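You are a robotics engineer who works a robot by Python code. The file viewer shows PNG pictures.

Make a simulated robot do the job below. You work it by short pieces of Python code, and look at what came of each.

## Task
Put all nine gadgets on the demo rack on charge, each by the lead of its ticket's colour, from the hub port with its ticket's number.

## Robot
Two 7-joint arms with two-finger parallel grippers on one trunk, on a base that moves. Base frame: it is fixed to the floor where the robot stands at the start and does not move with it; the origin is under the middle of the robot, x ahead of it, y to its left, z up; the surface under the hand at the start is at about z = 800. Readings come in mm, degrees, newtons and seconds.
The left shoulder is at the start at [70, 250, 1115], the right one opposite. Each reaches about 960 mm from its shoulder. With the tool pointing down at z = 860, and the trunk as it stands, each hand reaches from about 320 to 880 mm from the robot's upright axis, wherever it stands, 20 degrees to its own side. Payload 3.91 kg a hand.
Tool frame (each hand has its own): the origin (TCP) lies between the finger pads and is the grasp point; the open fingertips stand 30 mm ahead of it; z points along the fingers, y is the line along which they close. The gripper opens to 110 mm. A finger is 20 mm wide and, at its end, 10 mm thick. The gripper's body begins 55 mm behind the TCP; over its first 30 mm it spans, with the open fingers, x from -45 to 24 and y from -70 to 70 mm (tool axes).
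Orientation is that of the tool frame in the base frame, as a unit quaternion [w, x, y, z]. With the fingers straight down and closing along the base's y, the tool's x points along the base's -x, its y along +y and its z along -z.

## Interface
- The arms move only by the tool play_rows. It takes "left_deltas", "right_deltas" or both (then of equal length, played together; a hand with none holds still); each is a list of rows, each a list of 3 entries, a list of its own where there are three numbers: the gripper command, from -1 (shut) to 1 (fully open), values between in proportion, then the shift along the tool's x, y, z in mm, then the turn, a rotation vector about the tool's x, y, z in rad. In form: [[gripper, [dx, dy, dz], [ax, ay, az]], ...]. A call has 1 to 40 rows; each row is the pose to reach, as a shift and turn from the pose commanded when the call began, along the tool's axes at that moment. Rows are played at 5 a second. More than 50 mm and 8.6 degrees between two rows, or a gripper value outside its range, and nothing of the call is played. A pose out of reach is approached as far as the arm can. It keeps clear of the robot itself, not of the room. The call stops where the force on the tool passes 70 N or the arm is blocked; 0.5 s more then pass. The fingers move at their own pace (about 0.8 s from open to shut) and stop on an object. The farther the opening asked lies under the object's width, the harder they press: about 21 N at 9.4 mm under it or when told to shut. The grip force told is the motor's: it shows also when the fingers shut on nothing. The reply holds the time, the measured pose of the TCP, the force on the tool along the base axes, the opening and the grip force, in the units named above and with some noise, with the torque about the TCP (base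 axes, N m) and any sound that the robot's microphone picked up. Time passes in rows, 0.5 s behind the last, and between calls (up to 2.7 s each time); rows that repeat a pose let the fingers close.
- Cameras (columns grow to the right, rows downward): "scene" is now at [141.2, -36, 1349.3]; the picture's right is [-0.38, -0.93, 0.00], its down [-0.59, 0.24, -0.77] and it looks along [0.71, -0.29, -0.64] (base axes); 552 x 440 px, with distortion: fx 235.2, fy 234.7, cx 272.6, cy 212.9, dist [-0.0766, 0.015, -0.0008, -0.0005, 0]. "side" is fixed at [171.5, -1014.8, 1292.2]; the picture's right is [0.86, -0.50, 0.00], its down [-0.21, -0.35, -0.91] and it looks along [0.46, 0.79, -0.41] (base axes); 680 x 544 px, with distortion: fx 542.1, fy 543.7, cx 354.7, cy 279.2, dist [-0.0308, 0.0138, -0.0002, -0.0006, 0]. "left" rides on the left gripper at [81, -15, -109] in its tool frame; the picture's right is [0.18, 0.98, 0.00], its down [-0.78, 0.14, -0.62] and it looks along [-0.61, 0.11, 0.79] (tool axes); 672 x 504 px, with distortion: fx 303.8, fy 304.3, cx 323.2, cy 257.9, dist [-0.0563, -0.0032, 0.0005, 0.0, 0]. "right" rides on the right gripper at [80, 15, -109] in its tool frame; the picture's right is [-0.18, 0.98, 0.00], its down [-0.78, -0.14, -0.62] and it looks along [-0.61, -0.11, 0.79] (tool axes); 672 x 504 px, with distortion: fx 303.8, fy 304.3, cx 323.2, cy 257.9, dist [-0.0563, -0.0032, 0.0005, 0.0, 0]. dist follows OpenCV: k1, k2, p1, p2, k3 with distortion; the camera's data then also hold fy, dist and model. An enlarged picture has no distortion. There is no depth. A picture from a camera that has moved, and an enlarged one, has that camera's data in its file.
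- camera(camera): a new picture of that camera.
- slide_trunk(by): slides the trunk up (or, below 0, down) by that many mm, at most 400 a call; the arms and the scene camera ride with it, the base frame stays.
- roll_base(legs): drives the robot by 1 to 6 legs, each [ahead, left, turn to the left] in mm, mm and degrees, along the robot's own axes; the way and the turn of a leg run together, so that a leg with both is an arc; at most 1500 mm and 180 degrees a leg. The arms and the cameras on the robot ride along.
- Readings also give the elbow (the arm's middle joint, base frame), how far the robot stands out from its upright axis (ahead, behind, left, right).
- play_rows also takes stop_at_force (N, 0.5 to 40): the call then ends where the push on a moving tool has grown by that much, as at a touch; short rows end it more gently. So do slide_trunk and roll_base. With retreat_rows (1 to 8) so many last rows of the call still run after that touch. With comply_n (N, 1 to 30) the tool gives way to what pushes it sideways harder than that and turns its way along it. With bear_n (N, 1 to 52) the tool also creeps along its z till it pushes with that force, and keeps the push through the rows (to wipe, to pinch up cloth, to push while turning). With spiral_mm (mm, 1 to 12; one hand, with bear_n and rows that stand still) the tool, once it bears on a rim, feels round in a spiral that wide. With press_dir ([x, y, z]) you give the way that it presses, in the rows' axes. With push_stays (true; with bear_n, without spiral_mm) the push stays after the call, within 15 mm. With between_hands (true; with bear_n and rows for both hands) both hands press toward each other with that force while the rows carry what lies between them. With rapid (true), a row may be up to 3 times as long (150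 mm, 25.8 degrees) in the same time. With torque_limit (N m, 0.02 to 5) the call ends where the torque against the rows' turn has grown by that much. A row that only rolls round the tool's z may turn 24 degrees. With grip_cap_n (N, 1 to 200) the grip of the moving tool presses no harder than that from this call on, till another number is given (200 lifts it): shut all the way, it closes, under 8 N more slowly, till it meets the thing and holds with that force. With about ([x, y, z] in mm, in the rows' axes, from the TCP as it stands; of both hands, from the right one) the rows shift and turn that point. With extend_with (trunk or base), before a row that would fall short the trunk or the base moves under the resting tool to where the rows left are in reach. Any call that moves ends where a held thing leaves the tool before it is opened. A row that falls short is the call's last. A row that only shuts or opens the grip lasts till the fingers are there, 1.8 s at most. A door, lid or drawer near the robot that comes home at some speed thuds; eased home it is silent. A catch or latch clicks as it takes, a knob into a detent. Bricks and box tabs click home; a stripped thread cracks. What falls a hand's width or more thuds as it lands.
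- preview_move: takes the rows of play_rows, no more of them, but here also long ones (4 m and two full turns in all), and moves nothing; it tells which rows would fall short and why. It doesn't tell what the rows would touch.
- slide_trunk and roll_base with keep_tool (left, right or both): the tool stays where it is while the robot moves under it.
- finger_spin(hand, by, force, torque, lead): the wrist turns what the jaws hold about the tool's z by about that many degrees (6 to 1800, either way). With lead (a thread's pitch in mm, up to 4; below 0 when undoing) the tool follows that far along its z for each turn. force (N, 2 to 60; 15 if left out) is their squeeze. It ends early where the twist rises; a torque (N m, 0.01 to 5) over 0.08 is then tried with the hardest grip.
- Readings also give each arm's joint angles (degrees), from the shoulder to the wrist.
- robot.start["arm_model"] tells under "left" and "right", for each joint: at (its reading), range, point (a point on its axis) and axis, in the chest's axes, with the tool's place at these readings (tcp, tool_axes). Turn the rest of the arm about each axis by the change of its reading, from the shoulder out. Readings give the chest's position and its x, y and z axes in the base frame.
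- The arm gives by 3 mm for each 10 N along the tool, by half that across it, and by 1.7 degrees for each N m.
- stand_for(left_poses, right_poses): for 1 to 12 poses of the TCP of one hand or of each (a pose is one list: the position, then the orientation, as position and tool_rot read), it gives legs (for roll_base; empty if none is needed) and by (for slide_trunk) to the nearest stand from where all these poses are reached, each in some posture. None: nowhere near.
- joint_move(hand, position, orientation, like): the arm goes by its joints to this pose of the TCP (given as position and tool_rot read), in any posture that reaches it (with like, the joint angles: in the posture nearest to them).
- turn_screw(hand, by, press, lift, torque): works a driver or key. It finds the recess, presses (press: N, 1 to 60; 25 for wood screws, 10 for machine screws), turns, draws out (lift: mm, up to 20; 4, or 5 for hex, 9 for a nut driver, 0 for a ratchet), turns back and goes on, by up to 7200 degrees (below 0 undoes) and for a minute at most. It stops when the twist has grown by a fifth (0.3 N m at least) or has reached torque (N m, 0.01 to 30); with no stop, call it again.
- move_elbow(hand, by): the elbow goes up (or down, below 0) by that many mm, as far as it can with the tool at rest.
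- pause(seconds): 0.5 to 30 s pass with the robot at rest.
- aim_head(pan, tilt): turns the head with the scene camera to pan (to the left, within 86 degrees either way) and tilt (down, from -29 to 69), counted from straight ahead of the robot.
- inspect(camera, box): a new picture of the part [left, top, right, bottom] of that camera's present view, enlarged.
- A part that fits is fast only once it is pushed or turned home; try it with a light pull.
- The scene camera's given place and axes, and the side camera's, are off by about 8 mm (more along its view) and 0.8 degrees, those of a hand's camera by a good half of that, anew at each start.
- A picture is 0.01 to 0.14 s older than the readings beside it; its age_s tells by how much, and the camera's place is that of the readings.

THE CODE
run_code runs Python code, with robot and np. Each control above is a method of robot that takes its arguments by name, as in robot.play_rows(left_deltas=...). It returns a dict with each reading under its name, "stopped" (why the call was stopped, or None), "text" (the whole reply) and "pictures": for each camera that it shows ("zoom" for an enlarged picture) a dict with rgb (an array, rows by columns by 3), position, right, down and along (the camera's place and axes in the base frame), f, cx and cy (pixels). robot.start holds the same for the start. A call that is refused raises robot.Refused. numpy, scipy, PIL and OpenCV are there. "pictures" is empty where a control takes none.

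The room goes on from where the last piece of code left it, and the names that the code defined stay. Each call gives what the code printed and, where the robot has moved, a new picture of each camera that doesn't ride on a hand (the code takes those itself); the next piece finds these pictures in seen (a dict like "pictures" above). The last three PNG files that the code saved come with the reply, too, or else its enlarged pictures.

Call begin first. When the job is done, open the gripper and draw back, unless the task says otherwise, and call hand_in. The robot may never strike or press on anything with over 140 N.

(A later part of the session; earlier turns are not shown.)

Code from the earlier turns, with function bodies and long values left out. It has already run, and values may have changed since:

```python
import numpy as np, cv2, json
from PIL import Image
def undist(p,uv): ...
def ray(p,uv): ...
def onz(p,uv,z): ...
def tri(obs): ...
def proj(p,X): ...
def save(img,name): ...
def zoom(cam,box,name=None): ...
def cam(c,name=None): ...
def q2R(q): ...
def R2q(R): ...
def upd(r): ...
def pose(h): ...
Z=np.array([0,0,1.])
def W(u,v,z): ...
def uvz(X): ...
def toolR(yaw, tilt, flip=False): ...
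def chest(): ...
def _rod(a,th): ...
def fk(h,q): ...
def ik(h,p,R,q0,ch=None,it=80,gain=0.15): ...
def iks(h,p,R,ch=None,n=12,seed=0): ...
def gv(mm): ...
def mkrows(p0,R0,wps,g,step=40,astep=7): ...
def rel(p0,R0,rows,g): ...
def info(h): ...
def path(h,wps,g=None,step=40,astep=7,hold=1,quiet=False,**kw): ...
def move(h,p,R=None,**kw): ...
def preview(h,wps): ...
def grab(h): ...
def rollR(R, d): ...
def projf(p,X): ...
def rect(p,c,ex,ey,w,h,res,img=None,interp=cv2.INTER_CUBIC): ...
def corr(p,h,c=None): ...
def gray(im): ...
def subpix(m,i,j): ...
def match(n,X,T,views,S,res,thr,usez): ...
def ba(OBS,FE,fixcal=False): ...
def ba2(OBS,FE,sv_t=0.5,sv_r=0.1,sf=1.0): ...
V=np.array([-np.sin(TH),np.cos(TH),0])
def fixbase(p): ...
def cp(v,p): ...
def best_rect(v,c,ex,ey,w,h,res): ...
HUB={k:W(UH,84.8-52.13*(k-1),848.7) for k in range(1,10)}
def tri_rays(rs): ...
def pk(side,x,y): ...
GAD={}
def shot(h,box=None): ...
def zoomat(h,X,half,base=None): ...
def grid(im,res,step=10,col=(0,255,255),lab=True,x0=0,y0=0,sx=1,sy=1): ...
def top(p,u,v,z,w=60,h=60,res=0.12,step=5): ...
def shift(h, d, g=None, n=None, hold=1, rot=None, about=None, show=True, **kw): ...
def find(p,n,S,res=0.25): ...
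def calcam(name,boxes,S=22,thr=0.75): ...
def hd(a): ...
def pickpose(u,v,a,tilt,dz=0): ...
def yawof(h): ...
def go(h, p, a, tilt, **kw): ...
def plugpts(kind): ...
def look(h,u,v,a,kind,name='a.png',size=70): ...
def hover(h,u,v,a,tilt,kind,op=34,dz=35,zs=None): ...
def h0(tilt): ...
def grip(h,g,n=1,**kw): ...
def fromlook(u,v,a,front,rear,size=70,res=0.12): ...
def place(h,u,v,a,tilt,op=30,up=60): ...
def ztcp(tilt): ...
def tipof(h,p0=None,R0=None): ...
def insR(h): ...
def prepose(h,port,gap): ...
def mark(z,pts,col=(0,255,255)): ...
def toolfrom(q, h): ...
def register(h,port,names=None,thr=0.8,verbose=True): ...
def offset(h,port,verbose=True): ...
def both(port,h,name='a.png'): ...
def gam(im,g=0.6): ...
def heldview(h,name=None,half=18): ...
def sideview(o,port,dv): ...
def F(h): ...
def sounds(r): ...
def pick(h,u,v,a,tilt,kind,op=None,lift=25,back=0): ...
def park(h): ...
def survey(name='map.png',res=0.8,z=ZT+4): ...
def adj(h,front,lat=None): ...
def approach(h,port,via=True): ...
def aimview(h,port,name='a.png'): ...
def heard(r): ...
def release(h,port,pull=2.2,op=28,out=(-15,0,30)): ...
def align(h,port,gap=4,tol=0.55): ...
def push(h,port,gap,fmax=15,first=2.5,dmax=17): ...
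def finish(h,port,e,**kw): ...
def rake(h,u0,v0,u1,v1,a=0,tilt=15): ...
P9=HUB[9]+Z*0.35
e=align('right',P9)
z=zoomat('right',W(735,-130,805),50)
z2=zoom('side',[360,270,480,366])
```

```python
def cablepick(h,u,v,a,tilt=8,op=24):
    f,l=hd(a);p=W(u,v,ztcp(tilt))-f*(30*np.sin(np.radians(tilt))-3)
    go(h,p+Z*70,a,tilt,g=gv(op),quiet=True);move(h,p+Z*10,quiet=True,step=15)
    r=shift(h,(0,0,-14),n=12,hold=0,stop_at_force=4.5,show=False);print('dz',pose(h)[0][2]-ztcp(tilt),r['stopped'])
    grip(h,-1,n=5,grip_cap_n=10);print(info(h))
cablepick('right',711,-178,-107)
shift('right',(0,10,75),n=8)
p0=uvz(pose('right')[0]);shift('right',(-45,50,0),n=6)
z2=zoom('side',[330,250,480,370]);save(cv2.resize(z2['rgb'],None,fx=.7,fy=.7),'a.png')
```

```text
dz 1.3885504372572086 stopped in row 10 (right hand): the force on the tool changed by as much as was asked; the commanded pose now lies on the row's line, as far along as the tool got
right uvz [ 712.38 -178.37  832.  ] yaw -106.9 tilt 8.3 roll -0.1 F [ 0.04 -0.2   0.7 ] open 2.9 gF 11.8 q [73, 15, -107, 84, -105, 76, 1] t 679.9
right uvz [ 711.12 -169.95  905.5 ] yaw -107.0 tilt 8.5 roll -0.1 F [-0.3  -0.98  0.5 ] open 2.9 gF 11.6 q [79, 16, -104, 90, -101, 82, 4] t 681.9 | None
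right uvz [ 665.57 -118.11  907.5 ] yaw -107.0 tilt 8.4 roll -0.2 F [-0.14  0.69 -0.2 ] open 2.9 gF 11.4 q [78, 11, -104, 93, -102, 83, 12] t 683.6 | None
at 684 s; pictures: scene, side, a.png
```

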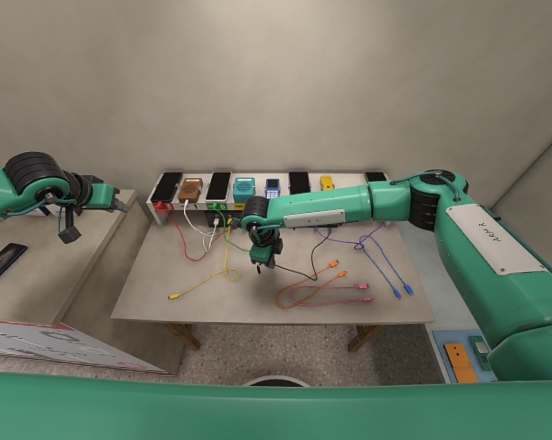

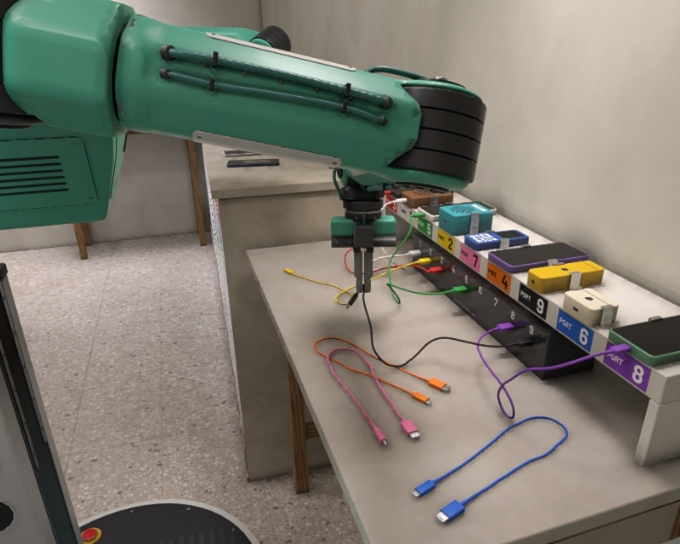

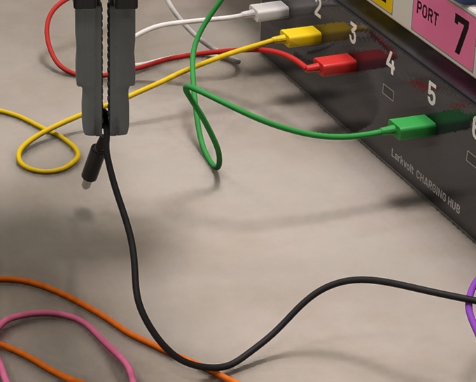

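```python
shift('right',(10,0,-28),n=5,show=False)
shift('right',(-45,0,-35),n=10,show=False)
r=shift('right',(0,0,-16),n=10,hold=0,stop_at_force=4.5)
grip('right',gv(24),n=4,grip_cap_n=200);shift('right',(0,0,80),n=5,show=False)
park('right');survey()
```

```text
right uvz [ 632.25 -118.07  831.2 ] yaw -106.9 tilt 8.3 roll -0.1 F [-0.2   0.47 -0.2 ] open 2.9 gF 11.0 q [71, 10, -108, 92, -108, 78, 15] t 692.6 | stopped in row 10 (right hand): the force on the tool changed by as much as was asked; the commanded pose now lies on the row's line, as far along as the tool got
at 703 s; pictures: scene, side, map.png
```

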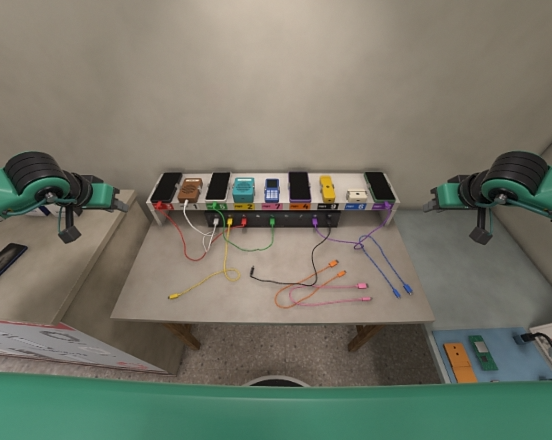

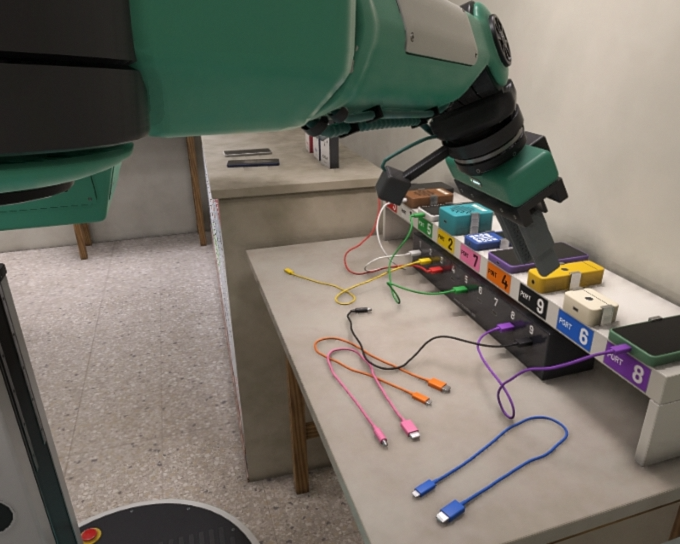

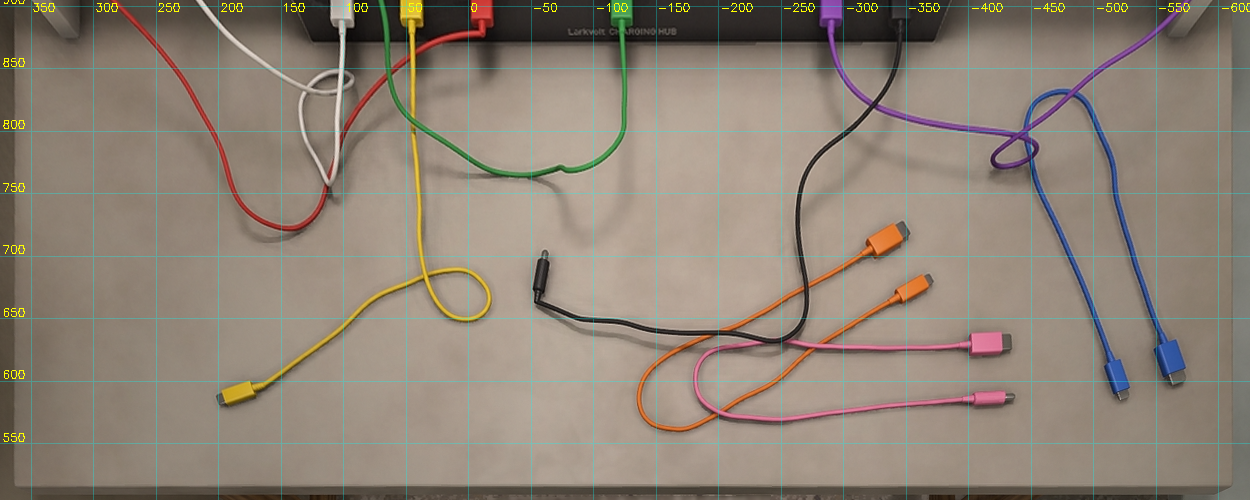

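```python
z=hover('right',686,-59,-7,15,'B',op=26,zs=120)
```

```text
right uvz [680.93 -58.99 865.2 ] yaw -7.3 tilt 15.2 roll -0.1 F [-0.16  0.78  0.3 ] open 25.6 gF 0.1 q [78, 3, -113, 91, -119, 71, -74] t 707.9 err 3.0
at 708 s; pictures: scene, side, a.png
```

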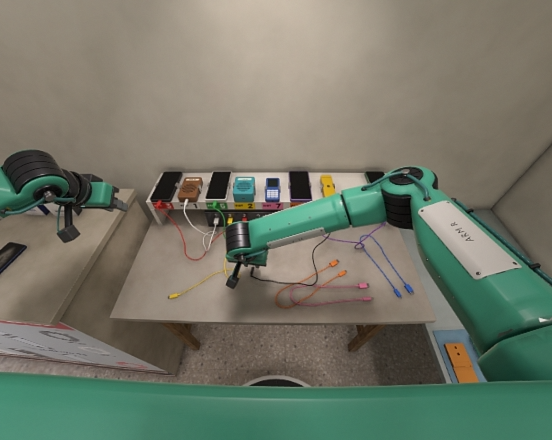

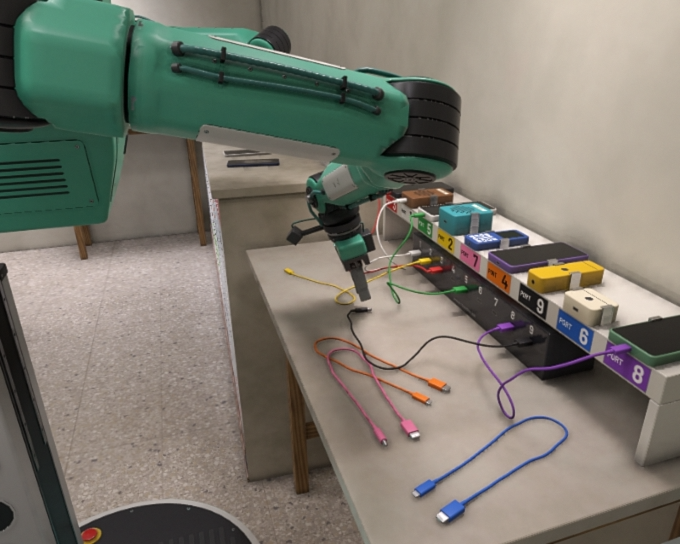

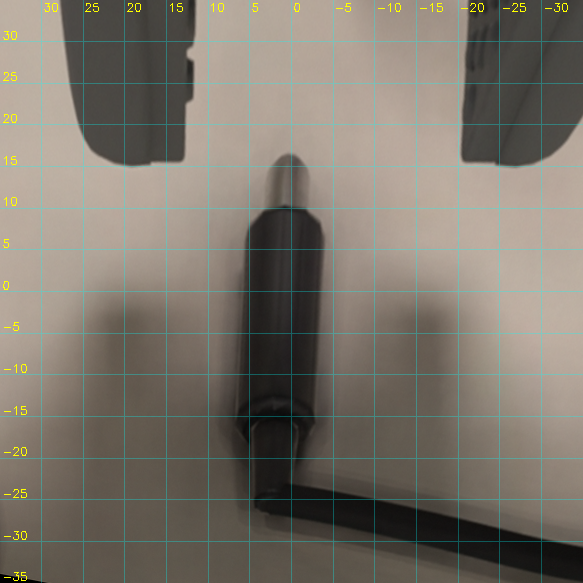

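```python
u,v,a=fromlook(686,-59,-7,(288,206),(278,398))
if pick('right',u,v,a,15,'B',op=24,back=1):
    go('right',W(660,-130,980),0,15,step=20,quiet=True)
    go('right',W(730,-330,1050),0,15,step=20)
    approach('right',GAD[7]);aimview('right',GAD[7])
```

```text
plug [684.81 -57.89] -10.0 len 23.1
touch dz 0.9
right uvz [676.75 -54.65 832.3 ] yaw -10.3 tilt 14.7 roll 0.1 F [1.04 0.42 0.3 ] open 8.9 gF 21.5 q [75, 2, -114, 88, -121, 70, -72] t 714.1
right uvz [ 730.5  -332.54 1047.8 ] yaw 0.0 tilt 15.2 roll -0.2 F [0.19 0.55 0.3 ] open 8.9 gF 21.4 q [99, 45, -109, 115, -105, 71, -107] t 720.9 err 3.4
right uvz [ 833.48 -319.77  974.8 ] yaw 0.0 tilt 14.8 roll -0.3 F [ 1.35  0.39 -0.1 ] open 8.9 gF 21.2 q [91, 34, -110, 92, -104, 63, -117] t 723.9 err 0.7
reg ['h8', 'l6', 'l7', 'l8', 'l9', 'r5', 'r6', 'r7', 'r8', 't6', 't8', 'w6', 'w8', 'w9'] [-1.31  0.02 -0.42 -0.   -0.09 -0.08] 0.16
at 724 s; pictures: scene, side, a.png
```

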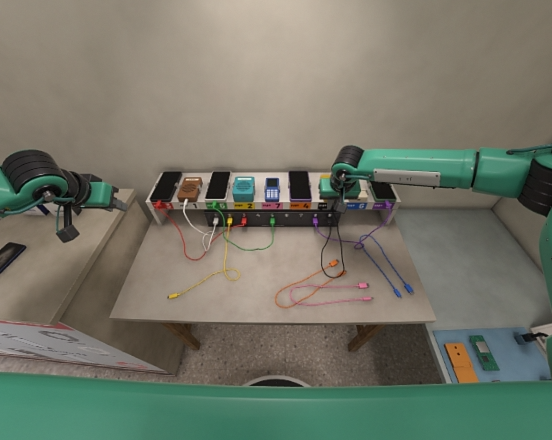

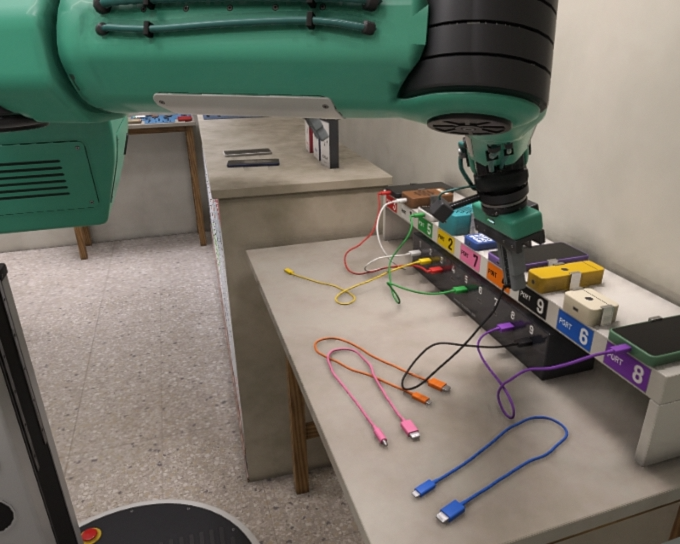

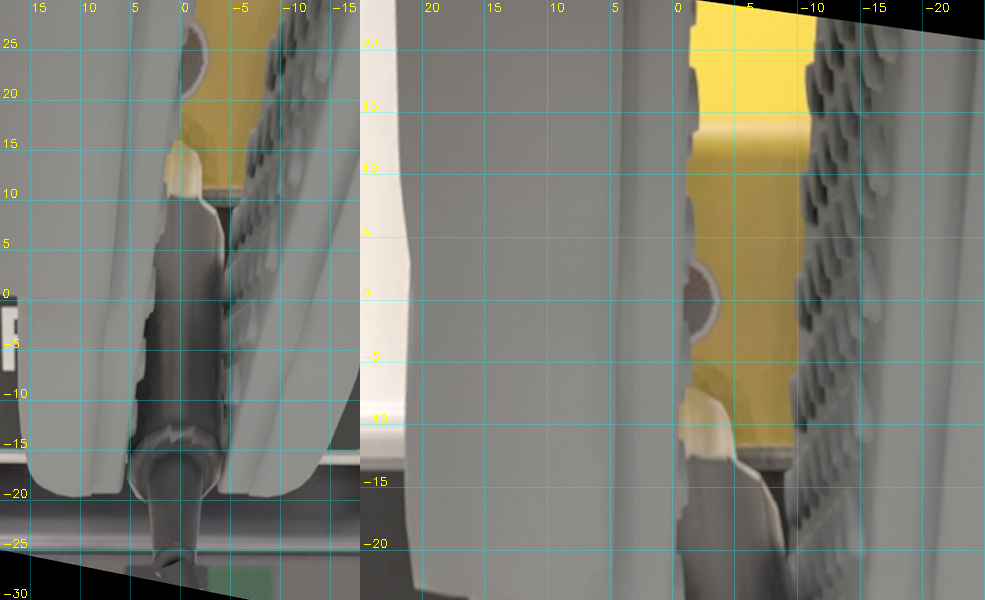

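```python
adj('right',10.5,-0.2)
e=align('right',GAD[7])
if finish('right',GAD[7],e,fmax=15): park('right');survey()
```

```text
to go [11.5   0.39  0.25] turn [ 0.31 -0.23 -0.01]
to go [ 3.44 -0.48 -0.86] turn [ 0.3  -0.12 -0.03]
to go [ 4.17 -0.17 -0.1 ] turn [ 0.29 -0.17 -0.02]
[(2.5, -3.4, -1.9, -1.8), (4.0, -4.4, -2.6, 0.0), (5.5, -6.2, -3.0, 0.3), (7.0, -8.0, -2.3, 0.0), (8.5, -8.6, -2.7, 0.8), (10.0, -7.2, -2.3, 0.6), (11.5, -7.5, -1.7, 0.2), ['heard: snap'], (13.0, -10.4, -1.4, 1.1), (14.5, -13.2, -2.7, 0.6), (15.3, -16.8, -2.0, 0.3)]
to go [-8.38  0.    0.46] snap True
pull [-2.2, 2.9] to go [-8.37  0.06  0.44]
at 743 s; pictures: scene, side, a.png, map.png
```

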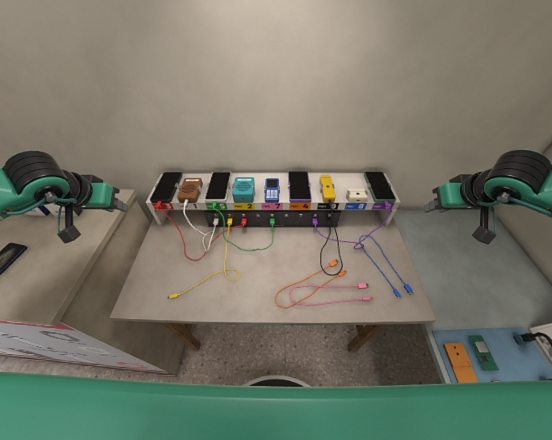

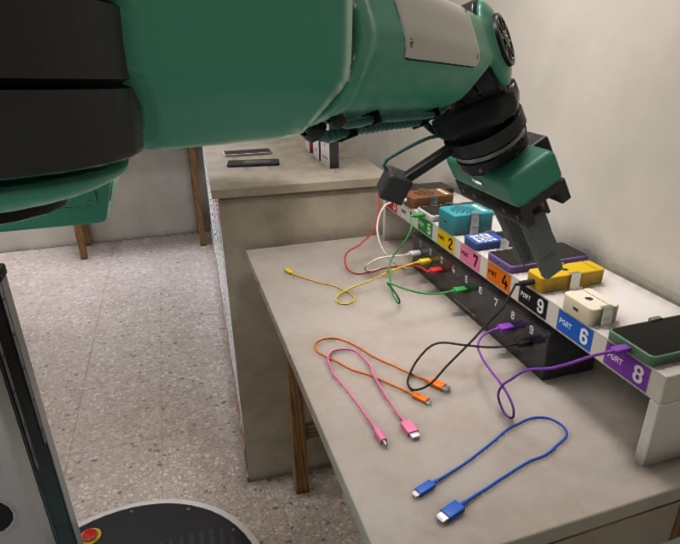

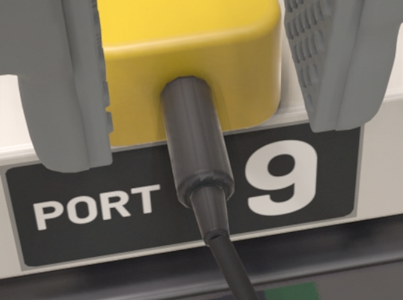

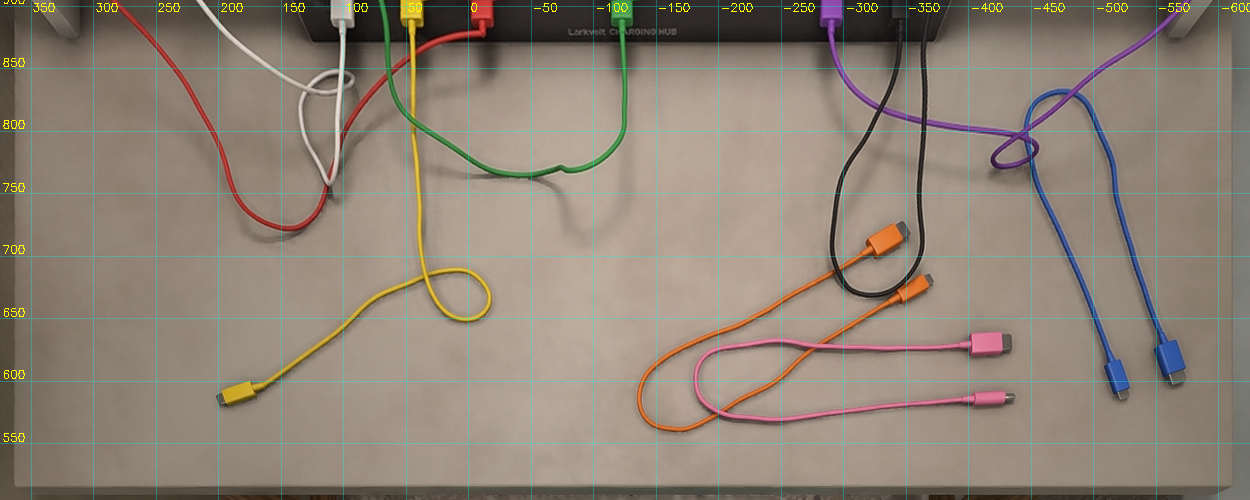

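```python
cablepick('right',662,-242,-62,op=22)
shift('right',(-5,10,6),n=3,show=False)
shift('right',(-10,70,4),n=10,show=False)
shift('right',(0,75,0),n=10,show=False)
r=shift('right',(0,0,-14),n=8,hold=0,stop_at_force=4.5)
grip('right',gv(22),n=4,grip_cap_n=200);shift('right',(0,0,90),n=5,show=False)
park('right');survey()
```

```text
dz 0.8885504372572086 stopped in row 11 (right hand): the force on the tool changed by as much as was asked; the commanded pose now lies on the row's line, as far along as the tool got
right uvz [ 664.49 -241.68  831.1 ] yaw -62.1 tilt 8.2 roll -0.0 F [0.25 0.26 1.9 ] open 2.8 gF 11.2 q [72, 26, -109, 101, -117, 74, -34] t 751.4
right uvz [647.82 -84.75 831.9 ] yaw -62.1 tilt 8.2 roll -0.0 F [-0.64 -0.85 -0.6 ] open 2.8 gF 11.3 q [70, 6, -106, 89, -115, 80, -28] t 759.7 | stopped in row 8 (right hand): the force on the tool changed by as much as was asked; the commanded pose now lies on the row's line, as far along as the tool got
at 767 s; pictures: scene, side, map.png
```

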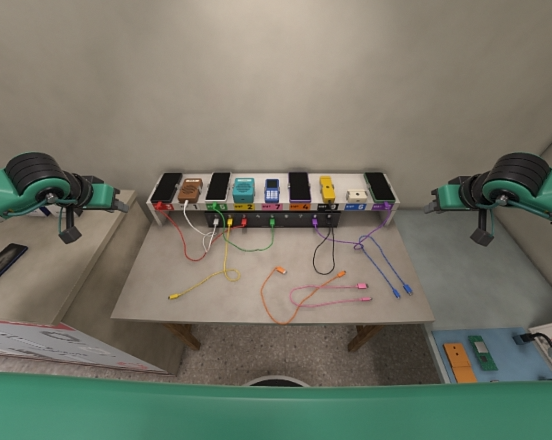

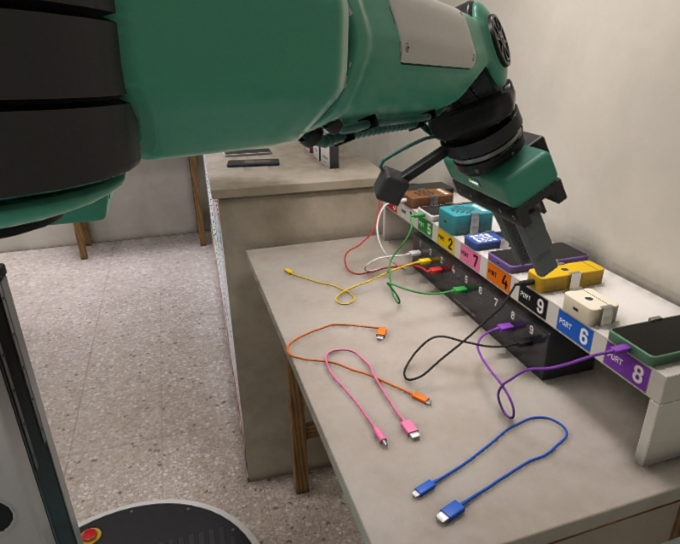

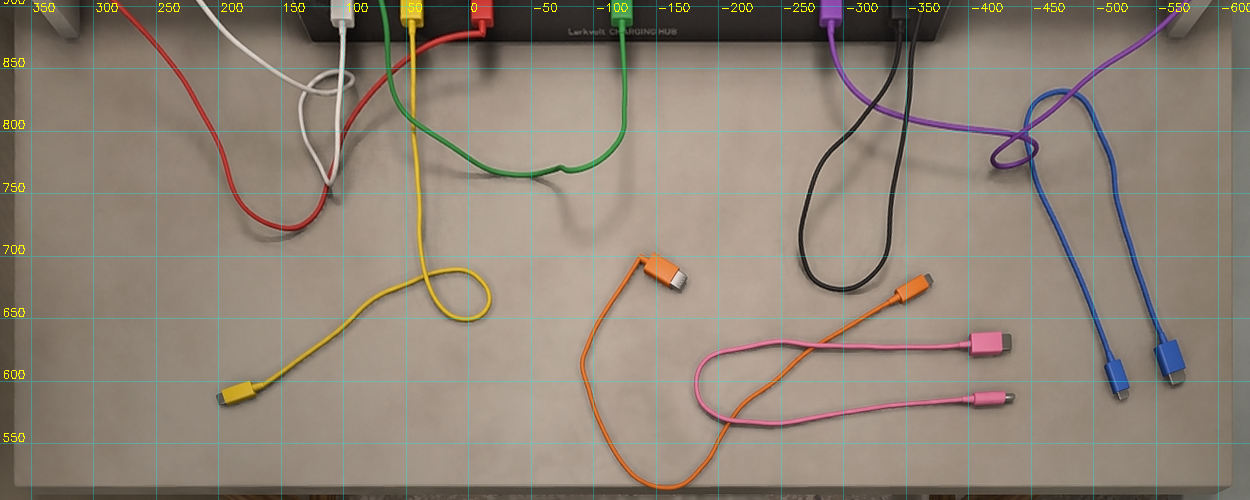

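```python
z=hover('right',689,-154,-122,25,'A',op=34,zs=120)
```

```text
right uvz [ 696.59 -140.71  865.1 ] yaw -122.1 tilt 24.9 roll 0.1 F [ 0.7  -0.88  0.1 ] open 33.9 gF 0.1 q [76, 4, -108, 74, -92, 92, 15] t 773.8 err 3.1
at 774 s; pictures: scene, side, a.png
```

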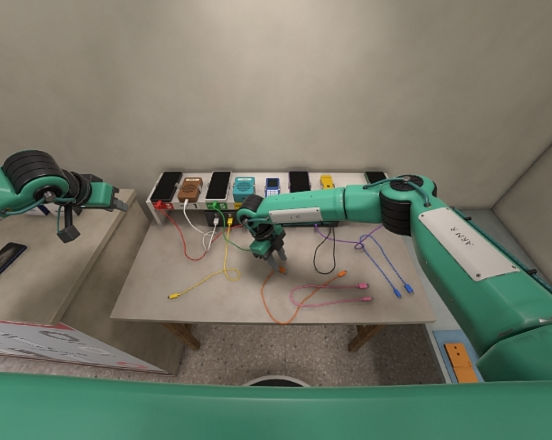

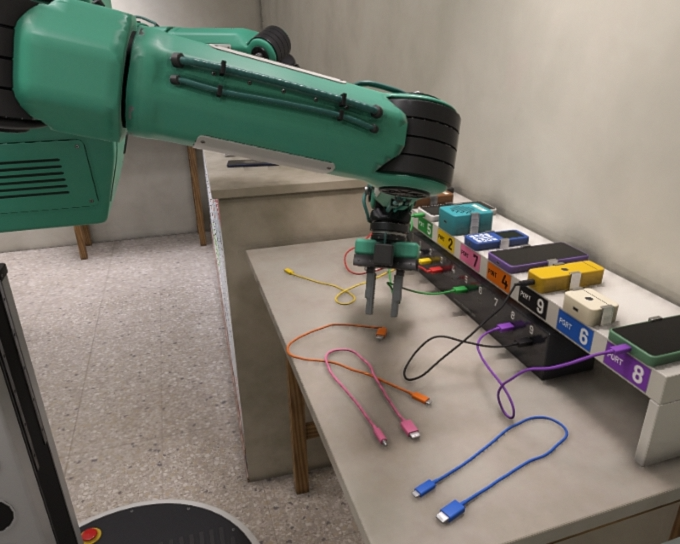

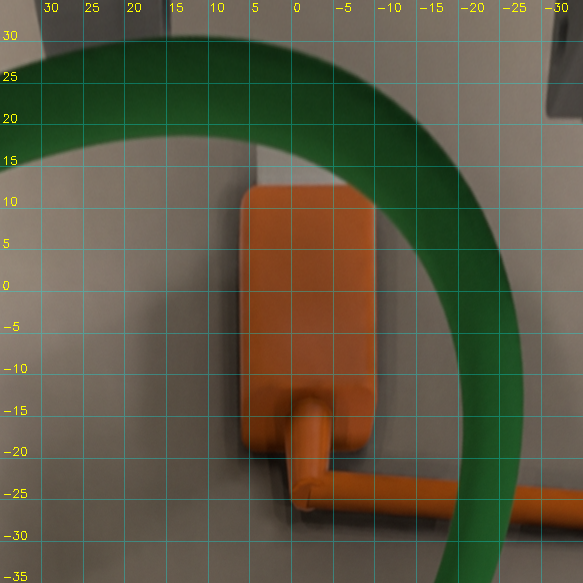

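```python
u,v,a=fromlook(689,-154,-122,(308,185),(307,387))
if pick('right',u,v,a,25,'A',op=32,back=1):
    go('right',W(685,-160,970),a,25,step=15,quiet=True)
    go('right',W(700,-110,985),0,25,step=20,quiet=True)
    go('right',W(800,-72,960),0,25,step=15)
    p,R=prepose('right',HUB[4],25);move('right',p+Z*25,R,step=12,quiet=True)
    approach('right',HUB[4],via=False);aimview('right',HUB[4])
```

```text
plug [ 687.   -153.46] -122.3 len 24.2
touch dz 1.1
right uvz [ 693.83 -143.13  831.3 ] yaw -122.6 tilt 24.9 roll -0.1 F [0.2  0.04 0.2 ] open 15.1 gF 21.0 q [73, 3, -110, 70, -94, 90, 14] t 779.4
right uvz [800.56 -71.94 959.3 ] yaw -0.1 tilt 25.4 roll 0.2 F [-0.1  -0.02  0.6 ] open 15.1 gF 21.1 q [91, 4, -114, 85, -115, 64, -88] t 788.7 err 0.9
right uvz [829.5  -71.57 877.8 ] yaw 0.0 tilt 24.6 roll 0.0 F [ 0.23  0.36 -0.1 ] open 15.1 gF 20.9 q [83, 1, -117, 72, -117, 58, -93] t 791.1 err 1.6
reg ['h2', 'h3', 'h5', 'h6', 'p6', 'p7'] [-0.28 -0.22  1.35  0.05  0.16  0.07] 0.13
at 791 s; pictures: scene, side, a.png
```

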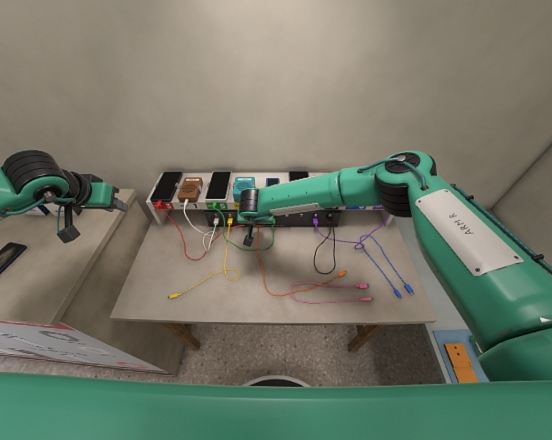

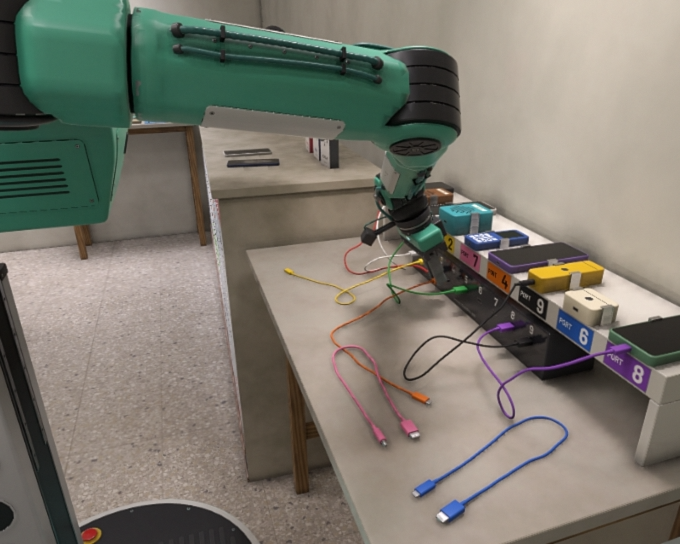

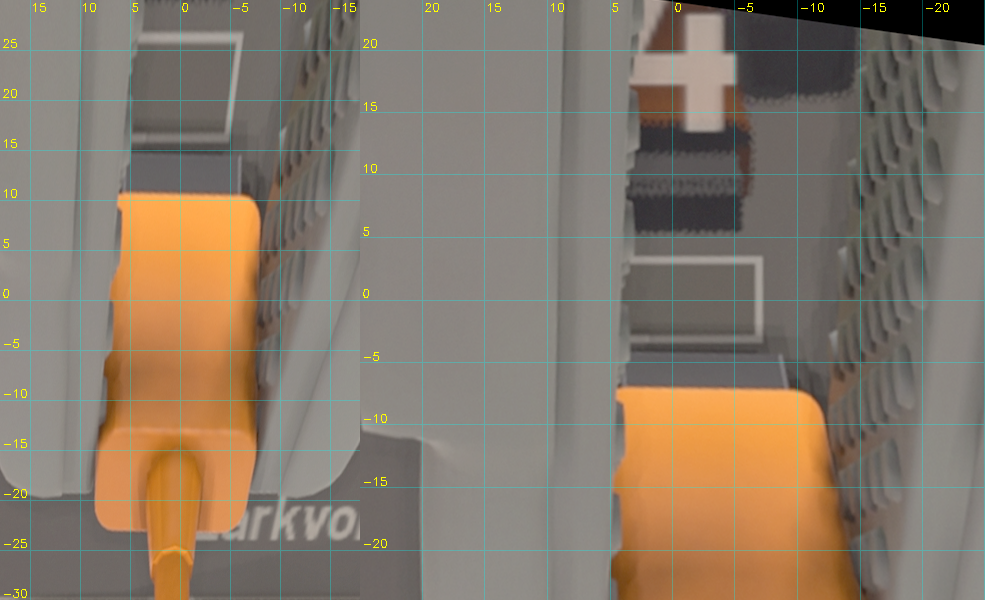

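```python
adj('right',10.6,-0.4)
e=align('right',HUB[4])
if finish('right',HUB[4],e,fmax=16):
    shift('right',(-10,0,70),n=5,show=False);park('right');survey()
```

```text
to go [10.82  0.94 -0.88] turn [-0.05 -0.31 -0.05]
to go [4.18 0.29 0.31] turn [-0.04 -0.28 -0.05]
[(2.5, -2.8, 0.8, 0.3), (4.0, -4.1, 0.8, 0.5), (5.5, -8.0, -0.5, -1.7), (7.0, -9.2, -0.4, -0.4), (8.5, -11.4, -1.0, 1.4), (10.0, -13.1, -1.0, 1.7), (10.8, -10.0, 0.4, 0.9), ['heard: snap'], (12.3, -10.5, 0.0, 1.6), (13.8, -13.8, -0.6, 1.3), (14.6, -15.6, -1.1, 1.1), (15.4, -19.2, -2.7, 2.7)]
to go [-8.11 -0.04  0.05] snap True
pull [-1.1, 1.7, 1.8, 5.2] to go [-8.06  0.03 -0.09]
at 815 s; pictures: scene, side, a.png, map.png
```

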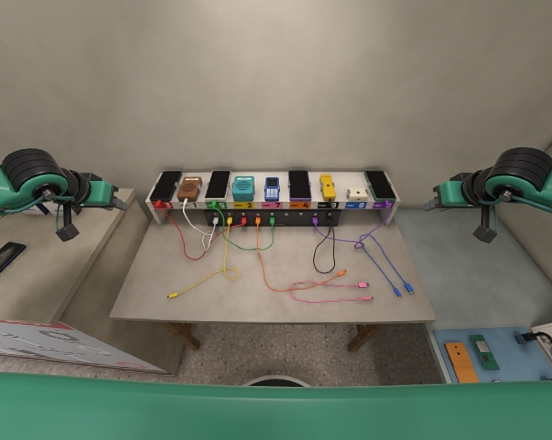

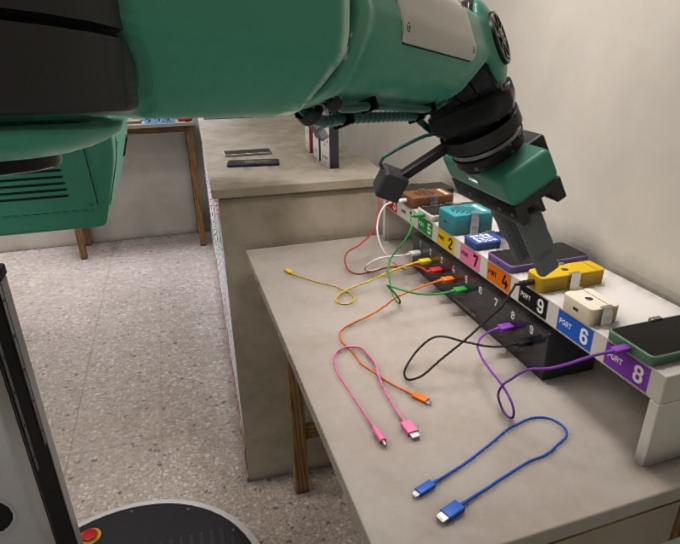

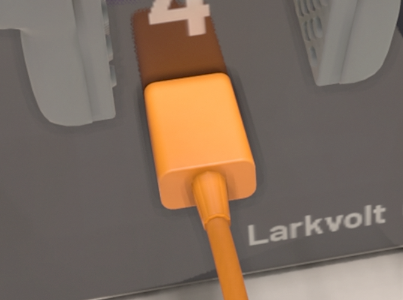

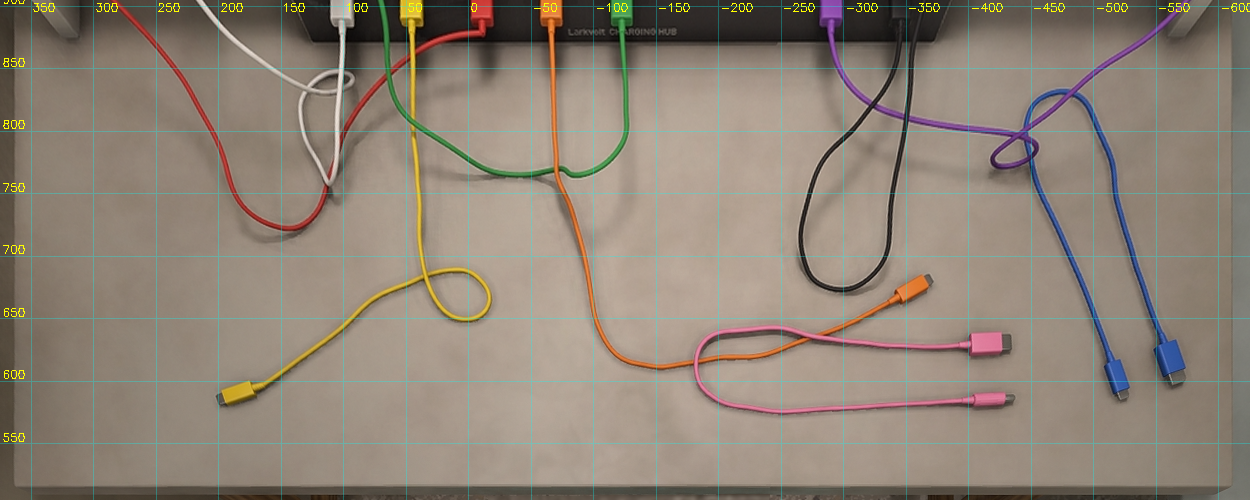

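```python
z=hover('left',590,184,107,15,'C',op=28,zs=140)
```

```text
left uvz [592.46 177.47 866.3 ] yaw 106.8 tilt 15.0 roll 0.5 F [-0.35 -0.79  0.5 ] open 27.8 gF 0.0 q [68, 58, -101, 118, -118, 85, -7] t 821.0 err 1.2
at 821 s; pictures: scene, side, a.png
```

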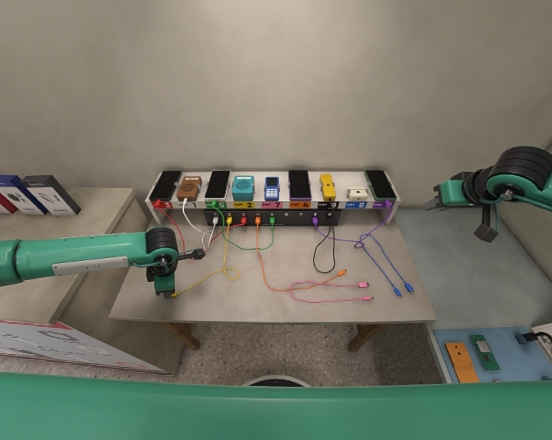

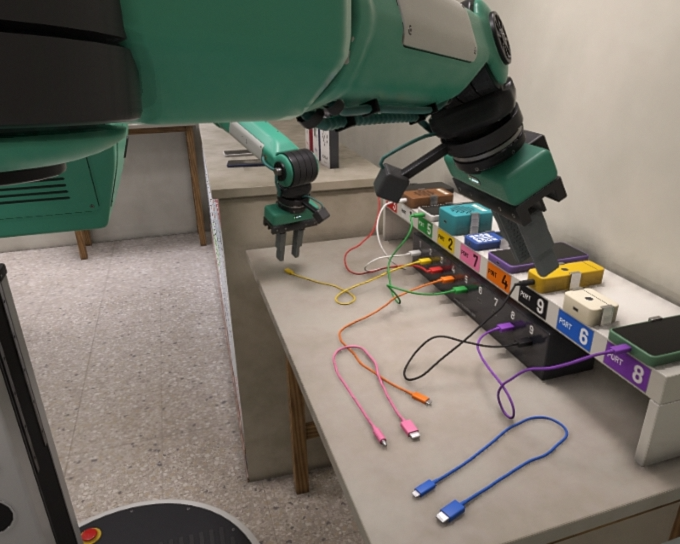

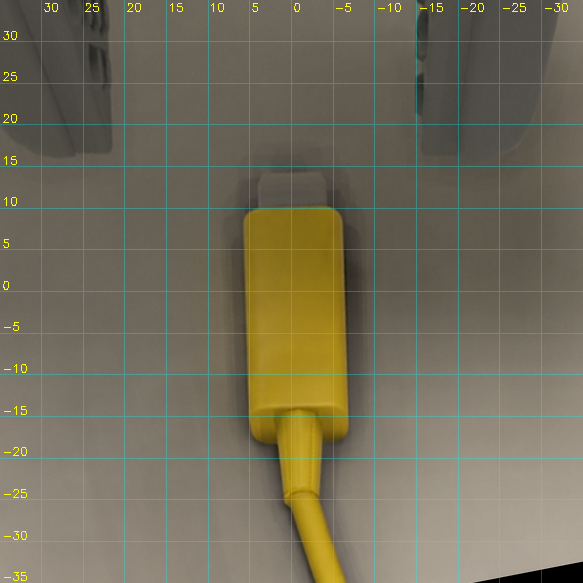

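```python
u,v,a=fromlook(590,184,107,(293,207),(299,406))
if pick('left',u,v,a,15,'C',op=26,back=1.5):
    go('left',W(590,130,980),80,15,step=20,quiet=True)
    go('left',W(690,-20,1050),0,15,step=20)
    approach('left',GAD[4]);aimview('left',GAD[4])
```

```text
plug [591.12 182.4 ] 108.7 len 23.9
touch dz 2.1
left uvz [595.34 173.47 832.9 ] yaw 108.9 tilt 14.9 roll -0.0 F [0.6  0.54 0.3 ] open 11.1 gF 21.2 q [64, 56, -101, 114, -120, 82, -5] t 826.5
left uvz [ 691.85  -17.14 1049.  ] yaw 0.1 tilt 14.9 roll -0.1 F [0.15 0.24 0.2 ] open 11.2 gF 20.9 q [89, 39, -96, 119, -109, 82, -97] t 833.3 err 3.5
left uvz [834.08 -23.39 982.6 ] yaw 0.1 tilt 14.9 roll -0.1 F [ 0.07  0.63 -0.3 ] open 11.1 gF 20.9 q [84, 29, -97, 90, -109, 73, -115] t 836.7 err 2.7
reg ['h1', 'h2', 'l4', 'l5', 'l6', 'r2', 'r3', 'r4', 'r5', 't2', 't3', 't5', 'w5'] [-1.29 -0.65  0.13  0.03  0.05  0.26] 0.14
at 837 s; pictures: scene, side, a.png
```

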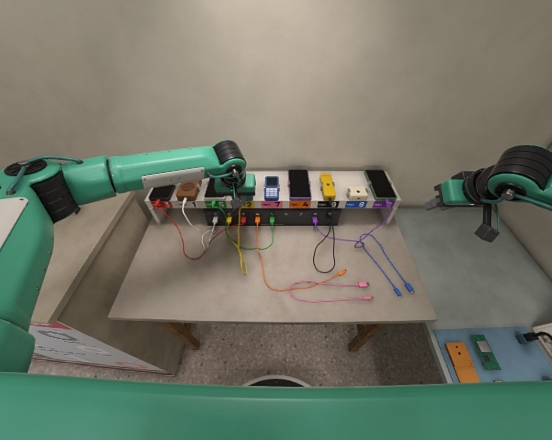

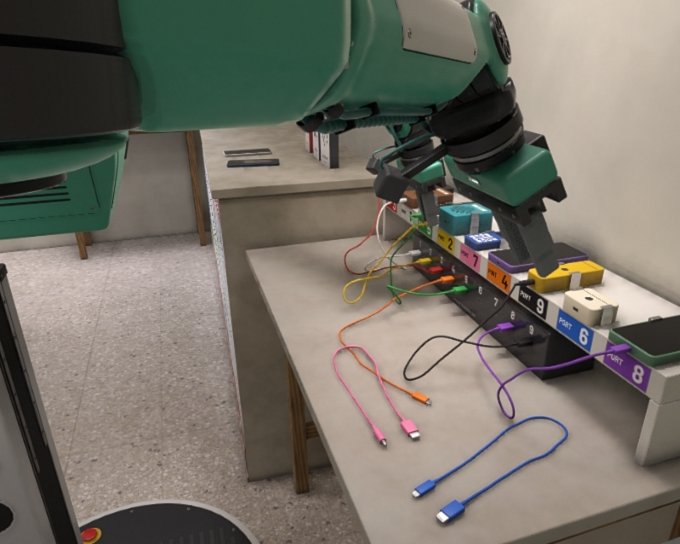

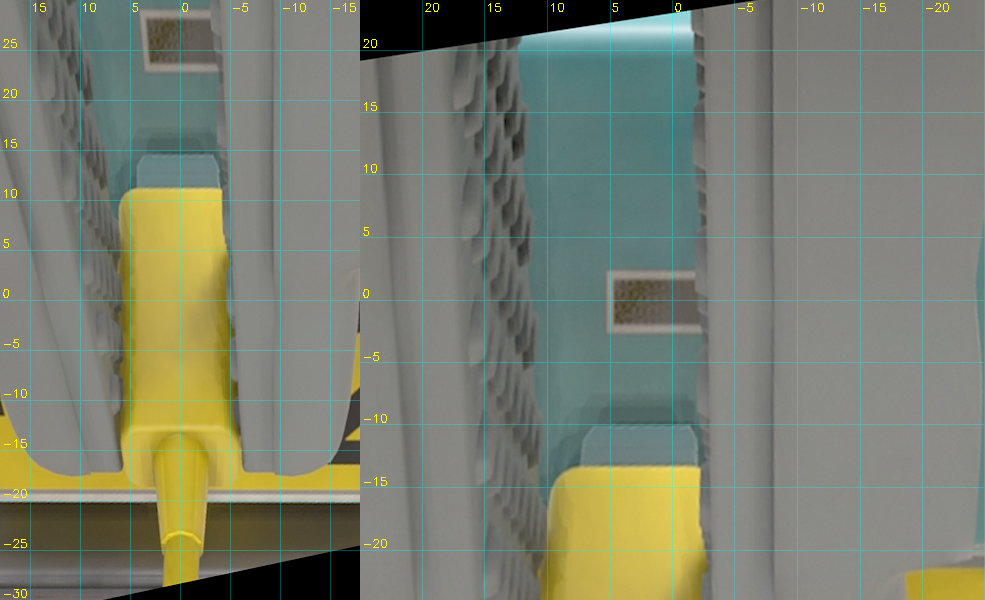

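```python
adj('left',11.2,0.4)
e=align('left',GAD[4])
if finish('left',GAD[4],e,fmax=14.5):
    save(np.array(Image.open('a.png')),'b.png')
    shift('left',(-10,0,50),n=4,show=False);park('left')
    z=hover('right',631,-414,-89,25,'A',op=34,zs=140)
```

```text
to go [11.62 -1.66  1.18] turn [ 0.06 -0.06 -0.05]
to go [3.23 0.8  0.01] turn [ 0.08 -0.07 -0.05]
to go [ 4.22  0.7  -0.06] turn [ 0.08  0.02 -0.04]
to go [4.06 0.11 0.42] turn [ 0.1   0.01 -0.04]
[(2.5, -5.1, -0.9, 1.3), (4.0, -7.9, -1.4, 0.1), (5.5, -9.7, 0.8, 2.1), (7.0, -11.5, 0.9, 2.5), (8.5, -7.9, -0.3, 2.6), ['heard: snap'], (10.0, -12.3, 1.3, 3.2), (10.8, -14.5, -0.2, 2.7), (11.6, -14.2, -0.3, 3.9), (12.4, -16.8, 1.2, 4.1)]
to go [-6.31 -0.26  0.32] snap True
pull [-1.7, 2.1, 4.7] to go [-6.23 -0.29  0.25]
right uvz [ 631.02 -400.78  867.7 ] yaw -88.8 tilt 24.8 roll 0.3 F [ 0.36 -0.74  0.  ] open 33.9 gF 0.1 q [84, 39, -121, 112, -115, 84, -10] t 864.0 err 2.7
at 864 s; pictures: scene, side, b.png, a.png
```

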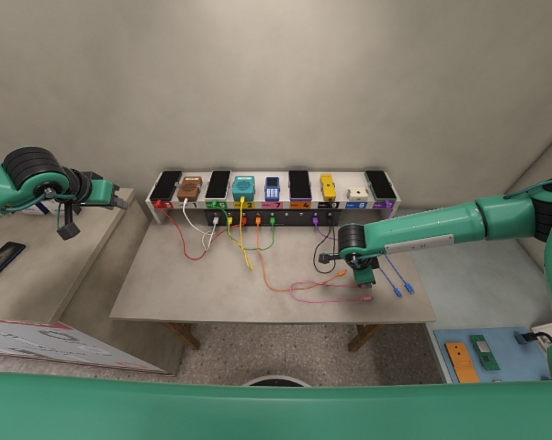

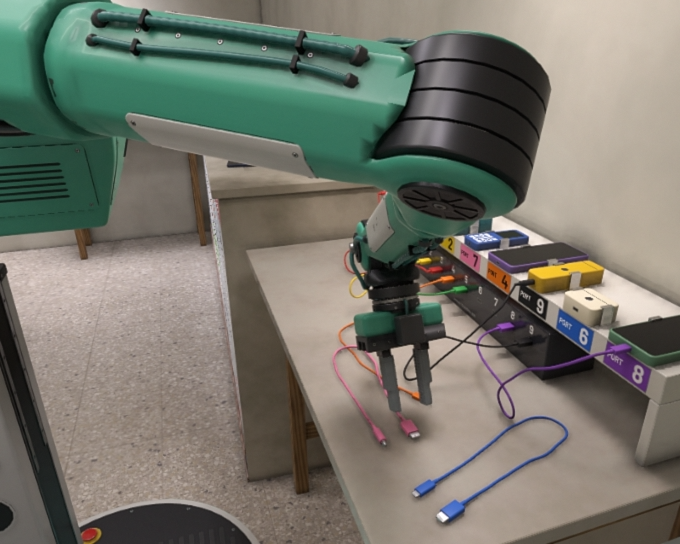

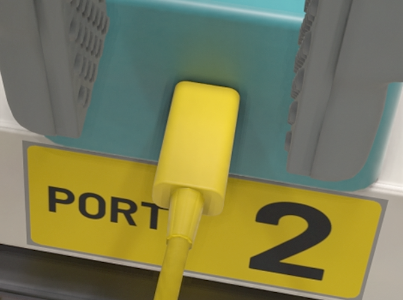

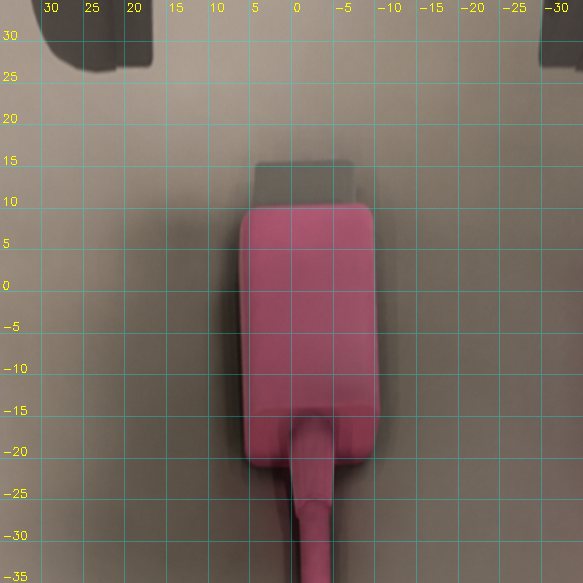

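```python
u,v,a=fromlook(631,-414,-89,(307,205),(313,406))
if pick('right',u,v,a,25,'A',op=32,back=1.5):
    go('right',W(610,-350,950),-70,25,step=20,quiet=True)
    go('right',W(690,-205,950),0,25,step=20)
    p,R=prepose('right',HUB[7],45);move('right',p+Z*20+V*12,R,step=15,quiet=True)
    approach('right',HUB[7],via=False);aimview('right',HUB[7])
```

```text
plug [ 628.69 -412.3 ] -87.3 len 24.1
touch dz 0.6
right uvz [ 627.85 -399.3   830.8 ] yaw -87.5 tilt 25.1 roll 0.3 F [-1.41 -0.09  1.5 ] open 15.0 gF 21.2 q [80, 37, -123, 109, -119, 82, -10] t 869.4
right uvz [ 688.49 -202.3   950.7 ] yaw 0.2 tilt 25.3 roll -0.1 F [-0.28  0.35 -0.4 ] open 15.0 gF 21.2 q [96, 22, -122, 116, -126, 66, -73] t 875.6 err 3.2
right uvz [ 830.5 -227.4  878.5] yaw -0.4 tilt 24.6 roll -0.1 F [-0.51  0.5  -0.3 ] open 15.0 gF 21.3 q [89, 19, -124, 87, -120, 50, -93] t 879.2 err 2.6
reg ['h5', 'h6', 'h7', 'h8', 'h9', 'p6'] [ 0.58  0.03 -0.46  0.02 -0.06 -0.  ] 0.11
at 879 s; pictures: scene, side, a.png
```

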